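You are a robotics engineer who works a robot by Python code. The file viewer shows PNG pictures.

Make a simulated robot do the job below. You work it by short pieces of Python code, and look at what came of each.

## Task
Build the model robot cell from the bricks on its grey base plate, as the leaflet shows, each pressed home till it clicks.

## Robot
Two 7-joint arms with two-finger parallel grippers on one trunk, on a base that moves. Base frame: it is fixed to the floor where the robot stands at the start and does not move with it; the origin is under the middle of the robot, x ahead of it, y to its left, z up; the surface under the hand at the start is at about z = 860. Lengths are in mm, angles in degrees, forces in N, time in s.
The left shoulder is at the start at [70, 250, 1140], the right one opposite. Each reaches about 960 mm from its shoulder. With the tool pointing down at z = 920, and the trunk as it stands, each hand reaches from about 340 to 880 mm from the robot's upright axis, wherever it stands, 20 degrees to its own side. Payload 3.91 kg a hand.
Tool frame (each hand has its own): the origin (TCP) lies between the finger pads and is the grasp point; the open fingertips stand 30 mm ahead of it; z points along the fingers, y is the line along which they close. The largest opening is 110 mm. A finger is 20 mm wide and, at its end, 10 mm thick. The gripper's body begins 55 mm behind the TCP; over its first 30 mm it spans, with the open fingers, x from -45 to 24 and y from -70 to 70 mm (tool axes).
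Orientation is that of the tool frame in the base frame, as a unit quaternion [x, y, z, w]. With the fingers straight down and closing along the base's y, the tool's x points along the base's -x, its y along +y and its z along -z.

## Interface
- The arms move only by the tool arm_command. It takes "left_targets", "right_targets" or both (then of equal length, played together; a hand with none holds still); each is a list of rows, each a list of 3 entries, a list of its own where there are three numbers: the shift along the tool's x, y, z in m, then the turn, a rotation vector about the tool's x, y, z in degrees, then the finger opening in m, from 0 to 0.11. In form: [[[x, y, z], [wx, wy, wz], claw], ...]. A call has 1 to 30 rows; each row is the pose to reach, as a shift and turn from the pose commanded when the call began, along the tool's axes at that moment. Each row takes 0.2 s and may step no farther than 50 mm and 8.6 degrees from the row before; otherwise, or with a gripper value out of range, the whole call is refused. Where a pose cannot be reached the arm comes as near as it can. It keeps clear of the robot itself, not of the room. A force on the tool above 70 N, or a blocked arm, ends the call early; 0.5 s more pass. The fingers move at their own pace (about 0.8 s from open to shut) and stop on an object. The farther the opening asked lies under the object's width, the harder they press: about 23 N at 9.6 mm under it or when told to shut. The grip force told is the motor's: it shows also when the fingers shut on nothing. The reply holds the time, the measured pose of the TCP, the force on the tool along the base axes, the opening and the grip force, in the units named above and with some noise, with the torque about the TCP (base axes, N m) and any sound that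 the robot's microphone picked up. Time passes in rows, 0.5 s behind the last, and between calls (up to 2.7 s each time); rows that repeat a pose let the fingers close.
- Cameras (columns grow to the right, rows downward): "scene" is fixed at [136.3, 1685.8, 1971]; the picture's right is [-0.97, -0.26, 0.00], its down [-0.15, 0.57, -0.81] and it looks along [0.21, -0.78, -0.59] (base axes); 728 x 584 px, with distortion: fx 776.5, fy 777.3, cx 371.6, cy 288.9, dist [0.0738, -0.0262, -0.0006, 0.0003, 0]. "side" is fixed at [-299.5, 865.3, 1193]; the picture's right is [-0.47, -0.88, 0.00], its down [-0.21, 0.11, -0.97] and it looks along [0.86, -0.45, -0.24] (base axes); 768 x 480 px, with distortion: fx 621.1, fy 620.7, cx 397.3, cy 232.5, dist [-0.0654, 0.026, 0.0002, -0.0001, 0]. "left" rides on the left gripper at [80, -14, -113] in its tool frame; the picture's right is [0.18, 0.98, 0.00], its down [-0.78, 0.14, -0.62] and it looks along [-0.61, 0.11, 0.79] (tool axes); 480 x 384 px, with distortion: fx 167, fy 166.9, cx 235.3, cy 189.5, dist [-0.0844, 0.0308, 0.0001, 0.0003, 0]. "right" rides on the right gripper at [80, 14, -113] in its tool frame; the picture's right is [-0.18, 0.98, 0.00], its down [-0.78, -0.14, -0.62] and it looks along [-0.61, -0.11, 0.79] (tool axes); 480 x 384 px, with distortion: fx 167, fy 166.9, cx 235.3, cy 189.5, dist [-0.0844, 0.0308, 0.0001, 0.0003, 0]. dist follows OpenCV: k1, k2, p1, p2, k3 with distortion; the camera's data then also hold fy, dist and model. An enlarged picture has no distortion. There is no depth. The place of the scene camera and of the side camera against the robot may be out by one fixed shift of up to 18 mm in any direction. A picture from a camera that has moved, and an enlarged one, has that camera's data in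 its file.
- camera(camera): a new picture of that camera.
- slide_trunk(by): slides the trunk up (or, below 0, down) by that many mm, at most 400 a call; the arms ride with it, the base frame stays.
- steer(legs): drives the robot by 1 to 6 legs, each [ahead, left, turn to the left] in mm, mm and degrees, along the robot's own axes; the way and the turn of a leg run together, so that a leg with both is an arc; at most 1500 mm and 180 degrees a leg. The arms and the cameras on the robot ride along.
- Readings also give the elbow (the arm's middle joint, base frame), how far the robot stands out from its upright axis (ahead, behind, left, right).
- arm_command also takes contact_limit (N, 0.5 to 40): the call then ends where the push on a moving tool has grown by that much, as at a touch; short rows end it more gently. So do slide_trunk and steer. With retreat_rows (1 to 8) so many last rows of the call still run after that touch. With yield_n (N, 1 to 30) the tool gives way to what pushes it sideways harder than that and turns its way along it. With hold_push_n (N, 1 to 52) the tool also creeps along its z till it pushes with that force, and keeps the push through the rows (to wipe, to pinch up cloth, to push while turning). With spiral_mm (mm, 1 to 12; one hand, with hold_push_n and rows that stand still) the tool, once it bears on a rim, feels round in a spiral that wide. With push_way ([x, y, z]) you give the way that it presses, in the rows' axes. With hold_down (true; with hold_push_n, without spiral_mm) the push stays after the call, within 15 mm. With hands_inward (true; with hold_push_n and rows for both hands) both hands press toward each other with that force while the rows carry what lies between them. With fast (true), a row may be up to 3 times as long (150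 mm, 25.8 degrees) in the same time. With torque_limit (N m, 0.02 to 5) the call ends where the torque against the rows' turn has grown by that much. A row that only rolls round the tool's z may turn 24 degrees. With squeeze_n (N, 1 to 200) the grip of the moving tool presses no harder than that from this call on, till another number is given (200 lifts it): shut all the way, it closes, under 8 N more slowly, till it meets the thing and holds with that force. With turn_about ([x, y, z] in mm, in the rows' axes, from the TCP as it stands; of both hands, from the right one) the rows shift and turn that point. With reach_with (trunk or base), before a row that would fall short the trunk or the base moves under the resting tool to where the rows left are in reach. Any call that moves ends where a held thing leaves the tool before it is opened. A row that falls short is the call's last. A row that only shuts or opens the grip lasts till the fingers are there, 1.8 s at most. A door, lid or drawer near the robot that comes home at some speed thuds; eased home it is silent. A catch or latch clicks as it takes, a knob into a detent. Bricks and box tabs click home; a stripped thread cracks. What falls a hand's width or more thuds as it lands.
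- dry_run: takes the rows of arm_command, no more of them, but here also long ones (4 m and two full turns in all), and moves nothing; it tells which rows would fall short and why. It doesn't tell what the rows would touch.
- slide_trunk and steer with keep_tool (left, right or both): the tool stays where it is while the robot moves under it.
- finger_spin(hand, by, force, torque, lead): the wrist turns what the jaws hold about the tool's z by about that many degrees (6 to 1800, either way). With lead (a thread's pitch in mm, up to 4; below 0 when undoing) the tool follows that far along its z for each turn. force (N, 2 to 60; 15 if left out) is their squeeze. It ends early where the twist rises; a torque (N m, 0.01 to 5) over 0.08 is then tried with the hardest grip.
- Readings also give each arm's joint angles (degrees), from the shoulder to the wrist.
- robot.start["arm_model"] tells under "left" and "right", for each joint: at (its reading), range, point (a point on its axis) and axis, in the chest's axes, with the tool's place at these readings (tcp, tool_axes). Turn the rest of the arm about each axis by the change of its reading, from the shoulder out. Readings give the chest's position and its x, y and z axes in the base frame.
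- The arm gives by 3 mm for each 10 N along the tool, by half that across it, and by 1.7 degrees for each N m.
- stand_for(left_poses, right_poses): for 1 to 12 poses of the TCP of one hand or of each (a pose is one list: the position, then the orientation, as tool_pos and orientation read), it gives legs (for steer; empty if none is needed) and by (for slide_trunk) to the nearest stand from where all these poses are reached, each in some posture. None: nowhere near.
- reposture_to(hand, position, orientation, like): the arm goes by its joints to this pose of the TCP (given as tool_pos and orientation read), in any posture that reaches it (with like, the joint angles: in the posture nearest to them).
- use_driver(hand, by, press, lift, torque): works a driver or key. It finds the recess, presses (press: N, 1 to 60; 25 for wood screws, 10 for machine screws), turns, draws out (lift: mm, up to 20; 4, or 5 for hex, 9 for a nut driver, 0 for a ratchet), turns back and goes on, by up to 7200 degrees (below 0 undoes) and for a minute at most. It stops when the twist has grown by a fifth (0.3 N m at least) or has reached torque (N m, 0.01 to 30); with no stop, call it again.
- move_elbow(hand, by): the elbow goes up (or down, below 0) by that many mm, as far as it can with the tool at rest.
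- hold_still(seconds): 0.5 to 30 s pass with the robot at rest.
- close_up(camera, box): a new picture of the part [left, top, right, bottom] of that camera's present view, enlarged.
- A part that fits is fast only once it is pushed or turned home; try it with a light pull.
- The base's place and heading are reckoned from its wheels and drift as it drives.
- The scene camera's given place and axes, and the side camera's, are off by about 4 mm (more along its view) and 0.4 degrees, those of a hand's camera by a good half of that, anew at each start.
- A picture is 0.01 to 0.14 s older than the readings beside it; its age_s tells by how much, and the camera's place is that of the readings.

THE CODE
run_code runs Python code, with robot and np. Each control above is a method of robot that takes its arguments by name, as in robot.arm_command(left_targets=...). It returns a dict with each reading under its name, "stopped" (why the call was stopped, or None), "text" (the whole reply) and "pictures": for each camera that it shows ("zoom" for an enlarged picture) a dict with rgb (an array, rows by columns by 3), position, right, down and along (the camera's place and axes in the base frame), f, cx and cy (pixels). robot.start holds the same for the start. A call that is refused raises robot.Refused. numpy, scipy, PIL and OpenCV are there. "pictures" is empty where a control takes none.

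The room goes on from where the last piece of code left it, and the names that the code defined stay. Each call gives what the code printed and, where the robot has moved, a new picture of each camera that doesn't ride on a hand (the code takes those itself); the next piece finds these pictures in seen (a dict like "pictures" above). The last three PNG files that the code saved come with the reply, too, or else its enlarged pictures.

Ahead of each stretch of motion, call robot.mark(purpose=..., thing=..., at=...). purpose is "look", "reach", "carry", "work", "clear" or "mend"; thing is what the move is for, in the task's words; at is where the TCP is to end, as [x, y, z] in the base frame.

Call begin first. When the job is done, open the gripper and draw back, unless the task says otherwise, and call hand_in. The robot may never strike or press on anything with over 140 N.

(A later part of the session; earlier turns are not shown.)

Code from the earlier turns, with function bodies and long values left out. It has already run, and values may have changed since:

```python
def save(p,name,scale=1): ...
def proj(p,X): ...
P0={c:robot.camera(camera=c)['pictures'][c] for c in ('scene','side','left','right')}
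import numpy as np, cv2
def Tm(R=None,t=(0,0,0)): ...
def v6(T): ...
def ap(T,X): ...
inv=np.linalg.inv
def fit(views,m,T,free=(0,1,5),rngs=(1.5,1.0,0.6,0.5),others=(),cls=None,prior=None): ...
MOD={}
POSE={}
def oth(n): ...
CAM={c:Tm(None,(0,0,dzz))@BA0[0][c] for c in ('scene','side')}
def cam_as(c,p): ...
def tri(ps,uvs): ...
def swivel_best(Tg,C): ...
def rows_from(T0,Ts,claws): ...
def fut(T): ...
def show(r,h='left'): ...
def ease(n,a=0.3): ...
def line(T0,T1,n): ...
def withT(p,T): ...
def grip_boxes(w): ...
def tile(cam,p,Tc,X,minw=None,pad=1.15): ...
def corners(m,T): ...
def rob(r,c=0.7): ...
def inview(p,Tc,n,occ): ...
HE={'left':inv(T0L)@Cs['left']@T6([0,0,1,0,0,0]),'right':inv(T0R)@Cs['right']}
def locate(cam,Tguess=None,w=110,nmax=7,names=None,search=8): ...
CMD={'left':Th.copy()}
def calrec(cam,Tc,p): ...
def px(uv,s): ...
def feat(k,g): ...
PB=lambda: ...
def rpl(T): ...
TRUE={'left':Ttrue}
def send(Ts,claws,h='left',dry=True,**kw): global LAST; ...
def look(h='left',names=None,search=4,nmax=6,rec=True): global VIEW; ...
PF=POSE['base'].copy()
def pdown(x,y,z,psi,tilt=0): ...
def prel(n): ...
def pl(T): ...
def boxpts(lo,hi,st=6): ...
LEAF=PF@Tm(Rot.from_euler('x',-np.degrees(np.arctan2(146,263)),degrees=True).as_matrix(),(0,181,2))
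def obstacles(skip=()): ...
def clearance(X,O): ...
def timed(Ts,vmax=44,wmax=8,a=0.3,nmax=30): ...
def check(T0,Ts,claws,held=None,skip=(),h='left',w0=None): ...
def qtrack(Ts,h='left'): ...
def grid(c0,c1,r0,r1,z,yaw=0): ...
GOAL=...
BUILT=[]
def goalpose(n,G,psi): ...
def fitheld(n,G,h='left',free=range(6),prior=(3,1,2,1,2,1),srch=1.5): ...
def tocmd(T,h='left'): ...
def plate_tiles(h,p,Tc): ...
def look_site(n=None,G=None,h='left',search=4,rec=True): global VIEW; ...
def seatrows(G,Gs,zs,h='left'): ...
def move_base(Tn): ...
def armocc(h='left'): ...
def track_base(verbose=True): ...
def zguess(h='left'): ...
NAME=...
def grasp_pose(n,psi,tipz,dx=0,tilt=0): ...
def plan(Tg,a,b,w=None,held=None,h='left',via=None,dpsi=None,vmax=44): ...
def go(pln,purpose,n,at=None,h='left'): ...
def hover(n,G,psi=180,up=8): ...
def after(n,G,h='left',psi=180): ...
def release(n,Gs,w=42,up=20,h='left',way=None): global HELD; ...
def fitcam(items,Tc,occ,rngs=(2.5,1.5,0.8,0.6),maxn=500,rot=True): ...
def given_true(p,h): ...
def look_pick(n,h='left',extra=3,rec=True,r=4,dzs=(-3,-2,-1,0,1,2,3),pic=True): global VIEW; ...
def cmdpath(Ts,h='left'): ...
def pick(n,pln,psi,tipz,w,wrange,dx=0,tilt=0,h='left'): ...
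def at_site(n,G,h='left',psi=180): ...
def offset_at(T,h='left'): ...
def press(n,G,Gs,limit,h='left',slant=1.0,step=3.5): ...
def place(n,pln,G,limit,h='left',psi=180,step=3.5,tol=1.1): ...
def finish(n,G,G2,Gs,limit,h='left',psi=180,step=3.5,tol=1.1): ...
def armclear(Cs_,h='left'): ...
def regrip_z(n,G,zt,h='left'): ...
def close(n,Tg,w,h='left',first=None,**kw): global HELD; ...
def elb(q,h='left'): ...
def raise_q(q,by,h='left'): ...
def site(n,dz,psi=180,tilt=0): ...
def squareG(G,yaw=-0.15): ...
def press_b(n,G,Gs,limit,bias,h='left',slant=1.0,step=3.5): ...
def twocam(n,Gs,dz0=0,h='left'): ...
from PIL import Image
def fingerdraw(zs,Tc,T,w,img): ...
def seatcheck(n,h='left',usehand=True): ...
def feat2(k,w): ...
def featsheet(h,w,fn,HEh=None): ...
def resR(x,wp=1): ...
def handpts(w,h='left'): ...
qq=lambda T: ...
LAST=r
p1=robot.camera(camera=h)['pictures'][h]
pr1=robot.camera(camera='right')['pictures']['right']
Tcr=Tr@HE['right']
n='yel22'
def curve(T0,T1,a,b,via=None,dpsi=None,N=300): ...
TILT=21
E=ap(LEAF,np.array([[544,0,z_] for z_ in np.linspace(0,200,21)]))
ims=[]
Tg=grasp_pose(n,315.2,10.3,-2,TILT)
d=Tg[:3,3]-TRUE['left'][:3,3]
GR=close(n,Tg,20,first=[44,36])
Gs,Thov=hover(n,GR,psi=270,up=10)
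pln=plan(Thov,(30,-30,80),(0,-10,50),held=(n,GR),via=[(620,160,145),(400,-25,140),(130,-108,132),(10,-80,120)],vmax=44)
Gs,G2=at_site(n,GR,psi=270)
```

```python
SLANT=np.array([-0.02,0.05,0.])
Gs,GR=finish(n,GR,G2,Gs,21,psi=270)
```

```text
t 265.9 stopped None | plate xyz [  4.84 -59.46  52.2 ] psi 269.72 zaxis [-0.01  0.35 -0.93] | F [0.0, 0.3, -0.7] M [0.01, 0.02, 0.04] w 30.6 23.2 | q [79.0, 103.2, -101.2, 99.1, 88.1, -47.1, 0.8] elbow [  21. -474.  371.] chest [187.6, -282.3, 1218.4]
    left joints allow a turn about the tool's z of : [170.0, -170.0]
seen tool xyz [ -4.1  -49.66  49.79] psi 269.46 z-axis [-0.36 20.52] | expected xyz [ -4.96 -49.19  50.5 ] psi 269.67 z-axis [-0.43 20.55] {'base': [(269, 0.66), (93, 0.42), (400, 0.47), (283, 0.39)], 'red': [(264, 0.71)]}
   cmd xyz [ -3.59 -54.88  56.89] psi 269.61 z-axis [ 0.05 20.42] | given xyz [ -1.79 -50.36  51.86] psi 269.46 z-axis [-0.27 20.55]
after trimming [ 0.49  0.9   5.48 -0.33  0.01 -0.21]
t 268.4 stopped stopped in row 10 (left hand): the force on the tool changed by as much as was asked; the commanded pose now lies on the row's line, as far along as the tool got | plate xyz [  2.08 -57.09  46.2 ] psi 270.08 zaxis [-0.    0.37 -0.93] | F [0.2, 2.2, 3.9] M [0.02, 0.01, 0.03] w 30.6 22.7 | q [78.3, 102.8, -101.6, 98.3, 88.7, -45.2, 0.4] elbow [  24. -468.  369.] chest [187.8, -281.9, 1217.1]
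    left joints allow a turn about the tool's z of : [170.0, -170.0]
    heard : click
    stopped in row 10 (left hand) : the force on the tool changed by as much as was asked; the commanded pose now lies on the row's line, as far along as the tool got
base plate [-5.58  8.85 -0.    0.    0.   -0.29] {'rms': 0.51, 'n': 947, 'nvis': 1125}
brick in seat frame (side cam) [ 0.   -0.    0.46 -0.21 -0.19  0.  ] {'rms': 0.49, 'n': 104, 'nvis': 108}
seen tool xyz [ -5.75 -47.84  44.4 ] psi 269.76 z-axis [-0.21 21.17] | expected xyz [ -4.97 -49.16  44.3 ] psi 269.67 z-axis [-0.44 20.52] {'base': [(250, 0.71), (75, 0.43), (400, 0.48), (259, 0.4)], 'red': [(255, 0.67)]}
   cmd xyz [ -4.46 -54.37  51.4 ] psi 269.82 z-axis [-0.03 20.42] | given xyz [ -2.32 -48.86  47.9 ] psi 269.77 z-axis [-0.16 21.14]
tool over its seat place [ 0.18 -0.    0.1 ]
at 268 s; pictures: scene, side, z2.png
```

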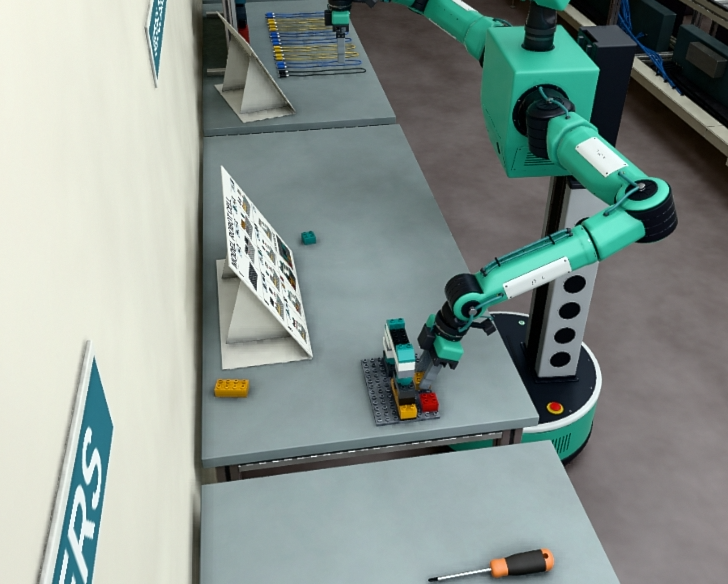

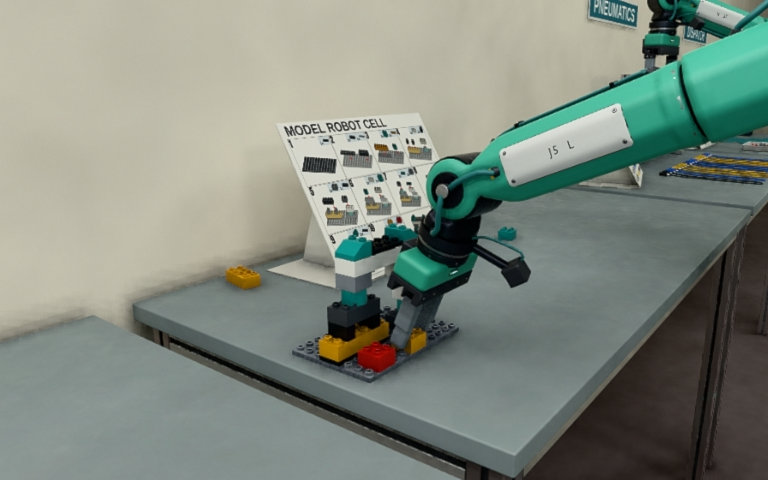

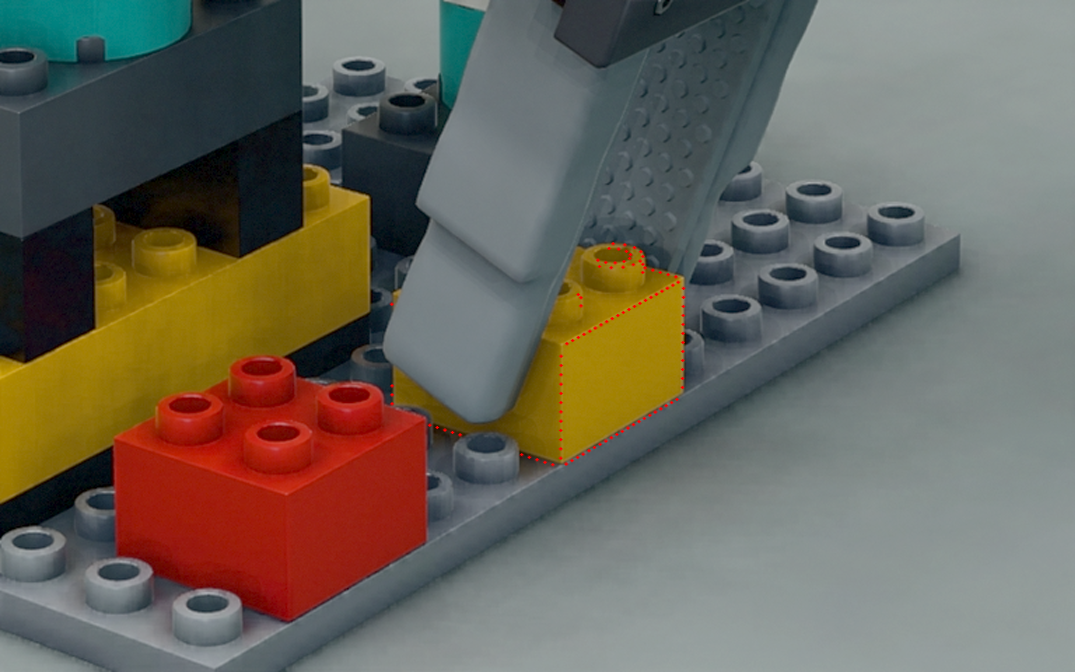

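```python
h='left';POSE[n]=Gs.copy();HELD=[];BUILT.append(n)
way=-TRUE[h][:3,2];us=[0,3,14,36,68,104,136,158,166];cl=[44,44,44,44,56,70,80,80,80]
Ts=[Tm(None,way*u)@TRUE[h] for u in us];check(TRUE[h],Ts,cl,skip=[n])
robot.mark(purpose='clear',thing=NAME[n],at=Ts[-1][:3,3].round().tolist())
r=send([Tm(None,way*u)@CMD[h] for u in us],cl,h)
track_base();look_site(None,None,h,rec=False)
for k in BUILT:
    if k.startswith('round'): continue
    try: seatcheck(k,usehand=False)
    except Exception as e: print(k,'?',e)
zs=tile('side',P0['side'],CAM['side'],np.vstack([corners(MOD[k],POSE[k]) for k in BUILT+['base']]),pad=1.1)
Image.fromarray((255*(zs['rgb']/255.)**0.75).astype(np.uint8)).resize((1382,864),Image.BICUBIC).save('z1.png')
Tc,p,_=VIEW;z=tile(h,p,Tc,np.vstack([corners(MOD[k],POSE[k]) for k in BUILT+['base']]),pad=1.1)
Image.fromarray((255*(z['rgb'][::-1,::-1]/255.)**0.75).astype(np.uint8)).resize((1080,864),Image.BICUBIC).save('z2.png')
```

```text
clear: 2 base, 3 base, 10 base, 17 red, 34 red, 52 whiteA, 65 white28, 75 slopeA, 82 slopeA
t 271.3 stopped None | plate xyz [   5.88 -121.49  198.1 ] psi 269.93 zaxis [-0.01  0.36 -0.93] | F [-0.2, 0.3, -0.4] M [-0.02, 0.02, 0.03] w 79.7 0.0 | q [81.9, 116.2, -83.0, 108.9, 93.8, -67.4, -2.6] elbow [  44. -563.  386.] chest [187.7, -281.4, 1217.0]
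    left joints allow a turn about the tool's z of : [170.0, -170.0]
base plate [-5.95  8.86 -0.    0.    0.   -0.41] {'rms': 0.52, 'n': 1205, 'nvis': 1328}
seen tool xyz [  -3.68 -110.58  195.89] psi 269.61 z-axis [-0.22 20.8 ] | expected xyz [  -5.14 -109.18  198.66] psi 269.76 z-axis [-0.21 21.17] {'base': [(400, 0.47), (400, 0.36), (400, 0.42), (400, 0.39)], 'slopeB': [(159, 0.57)], 'red': [(265, 0.55)], 'yel22': [(283, 0.5)]}
   cmd xyz [  -3.85 -115.71  205.76] psi 269.82 z-axis [-0.03 20.42] | given xyz [  -2.04 -111.99  197.79] psi 269.77 z-axis [-0.1  20.82]
bp26 [ 87.01  97.85  54.42  13.8   19.69 -15.76] [6]
darkB [-2.99 -2.31 -1.04 -0.54  0.31 -0.01] [193]
yel26 [-4.06 -3.61 -2.08 -0.18  0.42 -0.52] [307]
b12A [-454.94 -369.42  225.32   -3.99   17.42   30.82] [25]
b12B [-5.53 -5.42 -2.66 -0.04 -0.34  0.04] [56]
whiteB [-3.78 -2.77 -1.01  0.13  0.15 -0.31] [133]
greyB ? 'NoneType' object is not subscriptable
darkA [-2.84 -2.81 -1.62 -0.28  0.4  -0.14] [225]
whiteA [-2.11 -1.61 -0.56  0.16  0.24 -0.25] [98]
greyA [-0.78 -0.95 -0.29  0.36 -0.32  0.36] [97]
tealp [-18.63 -12.58  -6.74   0.66   0.18   2.82] [26]
white28 [-0.71 -0.73 -0.07  0.07  0.03 -0.07] [162]
bp24 [-3.69 -3.2  -1.29 -0.03  0.09 -0.18] [222]
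slopeA [ 4.99  3.65 -1.28  0.03 -0.73 -0.65] [134]
slopeB [-4.1  -4.11 -1.43 -0.07 -1.32  0.54] [163]
red [-1.1   1.39 -0.69  0.04 -0.49 -0.08] [212]
yel22 [-0.91  1.36 -0.6   0.08 -0.04  0.27] [217]
at 271 s; pictures: scene, side, z1.png, z2.png
```

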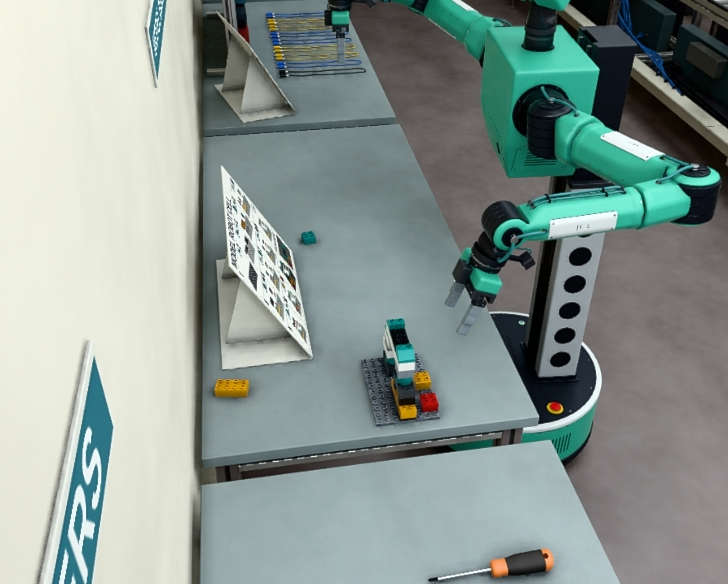

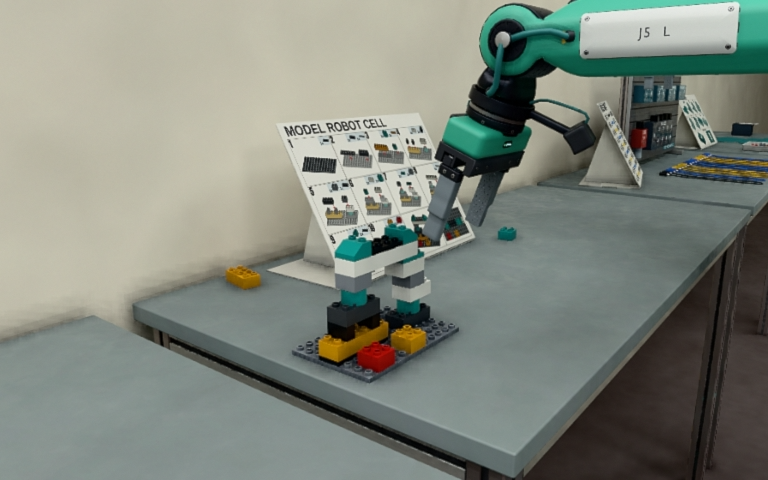

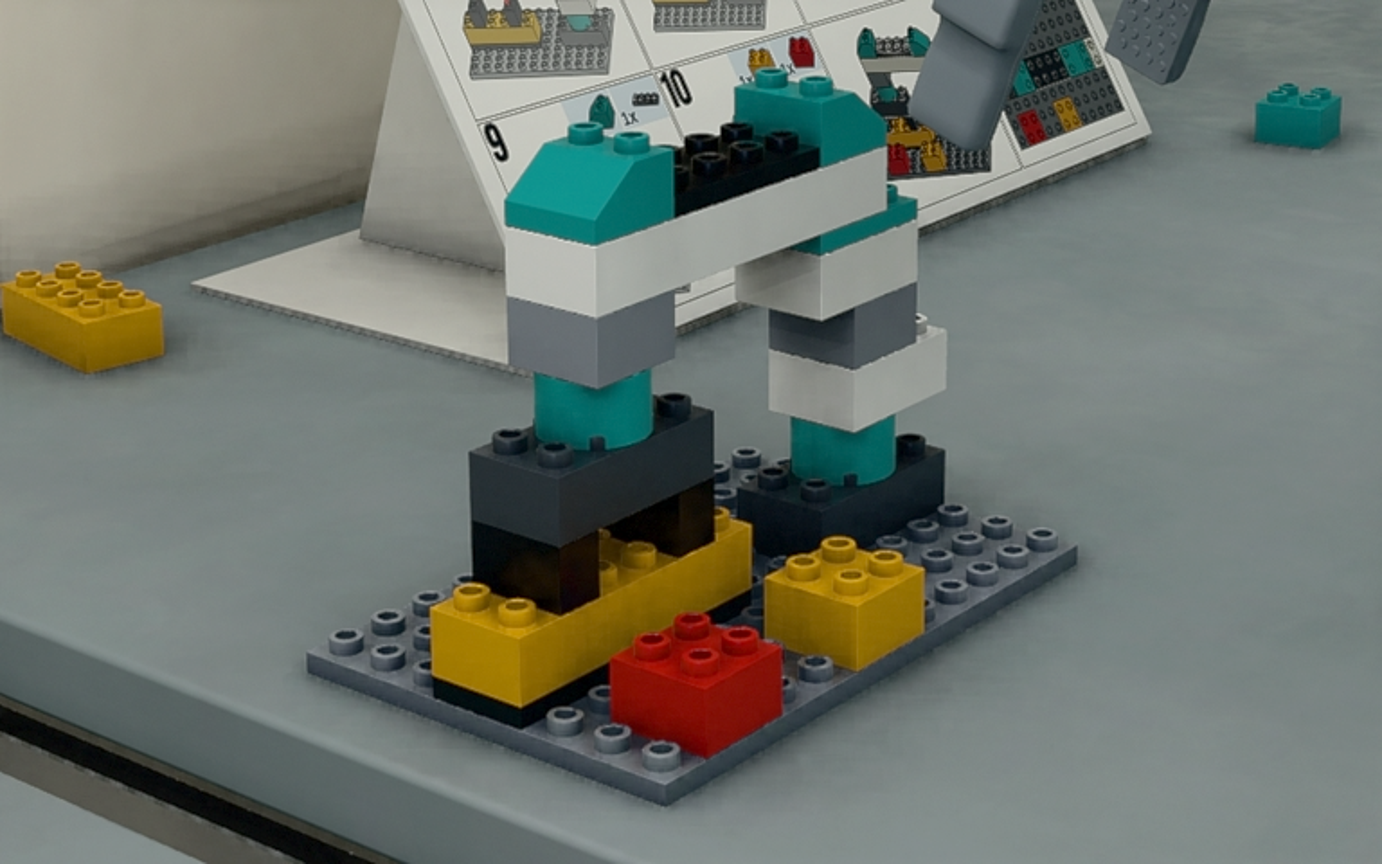

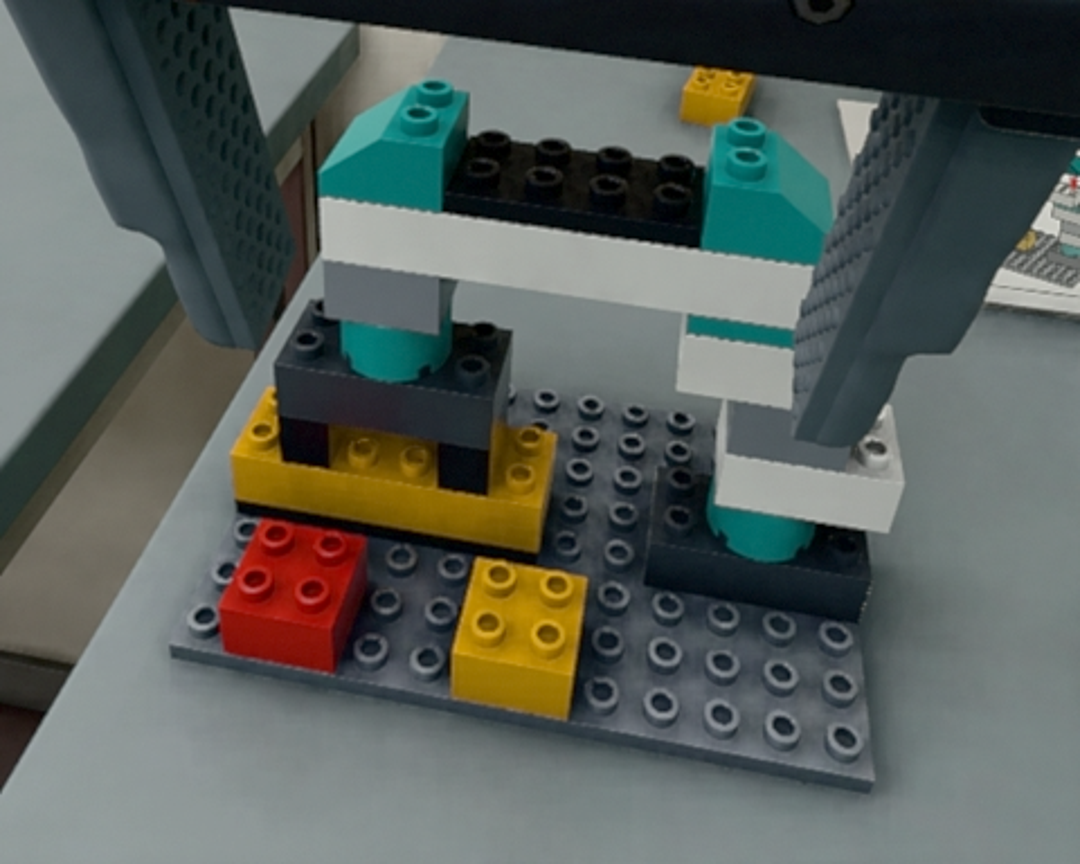

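```python
Tc,p,_=VIEW;occ=[(b,TRUE['left']) for b in grip_boxes(82)]
for k in BUILT:
    T=POSE['base']@GOAL[k]
    zs=tile('side',P0['side'],CAM['side'],corners(MOD[k],T),pad=1.2);z=tile('left',p,Tc,corners(MOD[k],T),pad=1.3)
    try:
        T2,info=fit([(zs,CAM['side']),(z,Tc)],MOD[k],T,free=(2,),others=oth(k)+armocc('left')[:5],rngs=(1.2,0.8,0.6));print(k,'height off %.2f'%v6(inv(T)@T2)[2],info)
    except Exception as e: print(k,'?',e)
for k in('yel24','tealsq'):
    zs=tile('side',P0['side'],CAM['side'],corners(MOD[k],POSE[k]),pad=1.2);T,info=fit([(zs,CAM['side'])],MOD[k],POSE[k],others=[],rngs=(1.5,0.8));print(k,'moved',v6(inv(POSE[k])@T).round(1))
def rect(cam,Tcam,x0,x1,z0,z1,s=3.2):
    X=ap(LEAF,np.array([[x0,0,z0],[x1,0,z0],[x0,0,z1],[x1,0,z1]],float));z=tile(cam,P0[cam],Tcam,X,pad=1.05)
    xs,zs_=np.meshgrid(np.arange(x0,x1,1/s),np.arange(z1,z0,-1/s));uv=proj(withT(z,Tcam),ap(LEAF,np.c_[xs.ravel(),0*xs.ravel(),zs_.ravel()])).reshape(xs.shape+(2,)).astype(np.float32)
    return cv2.remap(z['rgb'],uv[...,0],uv[...,1],cv2.INTER_CUBIC)
rows=[np.hstack([rect('scene',CAM['scene'],x0,x0+107,z0,z0+95,3.6) for x0 in(115,222,329,436)]) for z0 in(185,90,-5)]
save((255*(np.vstack(rows)/255.)**0.8).astype(np.uint8),'z1.png')
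```

```text
bp26 height off 0.38 {'rms': 0.39, 'n': 286, 'nvis': 289}
darkB height off 0.20 {'rms': 0.63, 'n': 478, 'nvis': 514}
yel26 height off 0.11 {'rms': 0.61, 'n': 680, 'nvis': 728}
roundB height off 0.79 {'rms': 0.37, 'n': 90, 'nvis': 99}
b12A height off 0.67 {'rms': 0.54, 'n': 134, 'nvis': 153}
b12B height off 0.58 {'rms': 0.51, 'n': 138, 'nvis': 145}
whiteB height off 0.60 {'rms': 0.46, 'n': 309, 'nvis': 321}
greyB height off 0.16 {'rms': 0.48, 'n': 149, 'nvis': 154}
darkA height off -0.27 {'rms': 0.66, 'n': 550, 'nvis': 591}
whiteA height off 0.27 {'rms': 0.4, 'n': 193, 'nvis': 198}
roundA height off 0.34 {'rms': 0.49, 'n': 91, 'nvis': 98}
greyA height off 0.21 {'rms': 0.5, 'n': 199, 'nvis': 204}
tealp height off 0.27 {'rms': 0.54, 'n': 132, 'nvis': 140}
white28 height off 0.25 {'rms': 0.41, 'n': 423, 'nvis': 423}
bp24 height off 0.05 {'rms': 0.74, 'n': 642, 'nvis': 703}
slopeA height off 0.06 {'rms': 0.62, 'n': 287, 'nvis': 311}
slopeB height off 0.13 {'rms': 0.66, 'n': 362, 'nvis': 380}
red height off 0.24 {'rms': 0.54, 'n': 521, 'nvis': 545}
yel22 height off 0.12 {'rms': 0.52, 'n': 531, 'nvis': 542}
yel24 moved [-0.   0.   0.   0.   0.  -0.1]
tealsq moved [-0.2 -0.1  0.   0.   0.   0.3]
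at 271 s; pictures: z1.png
```

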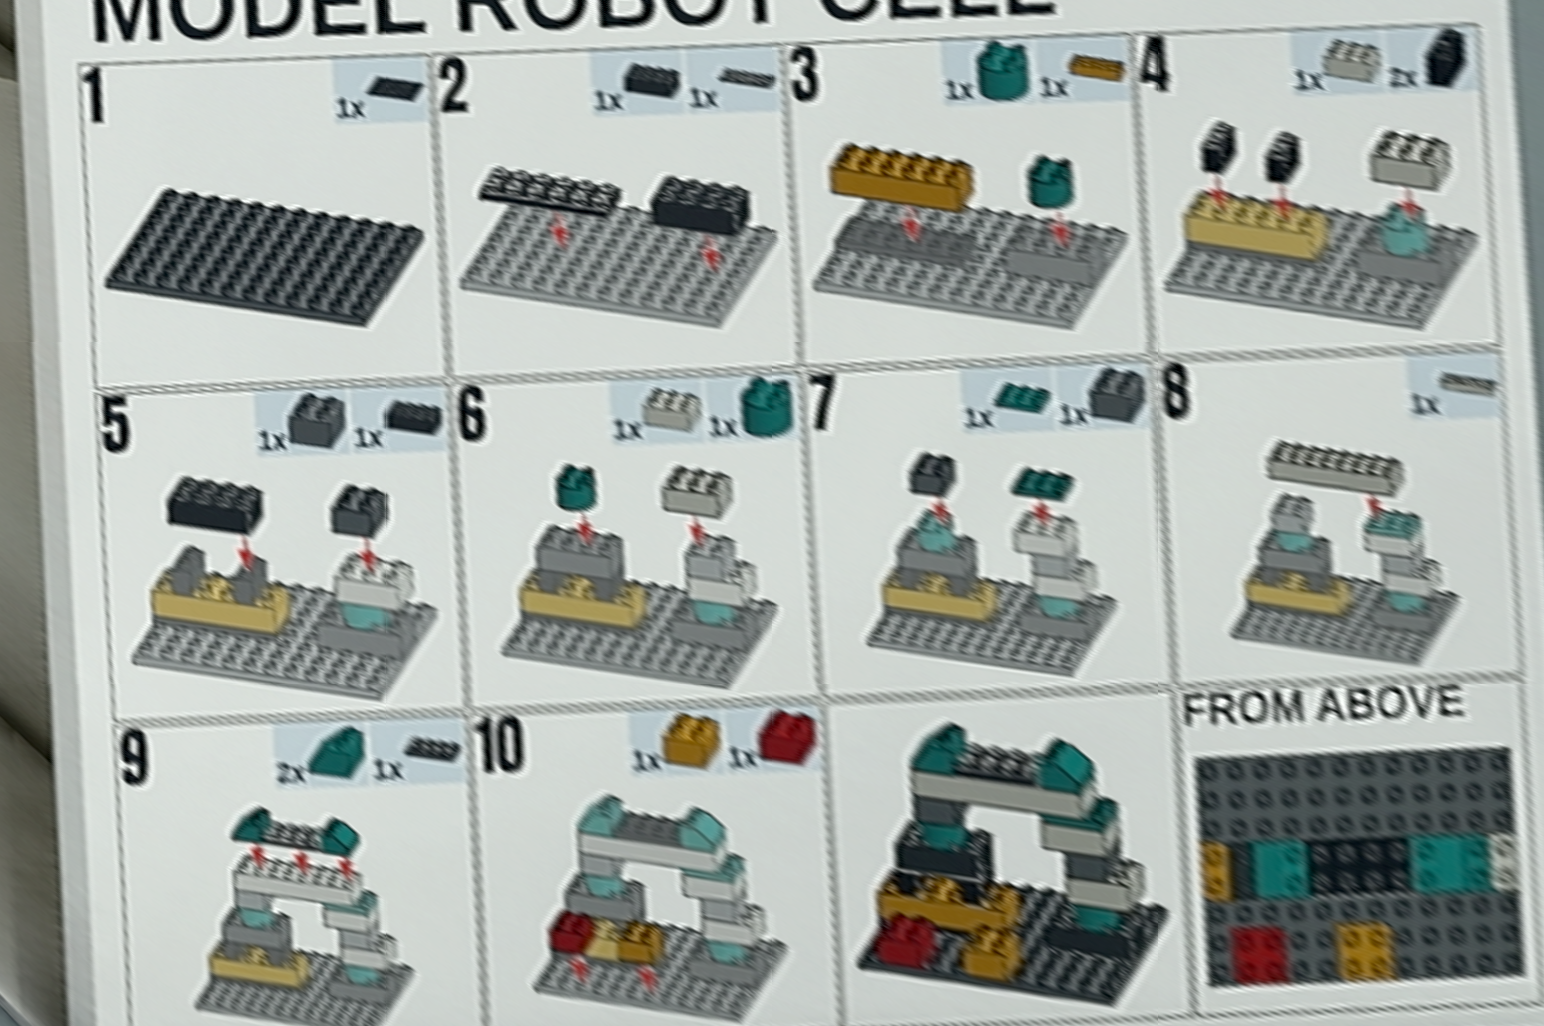

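Request:
hand_in()

```text
Handed in.
```

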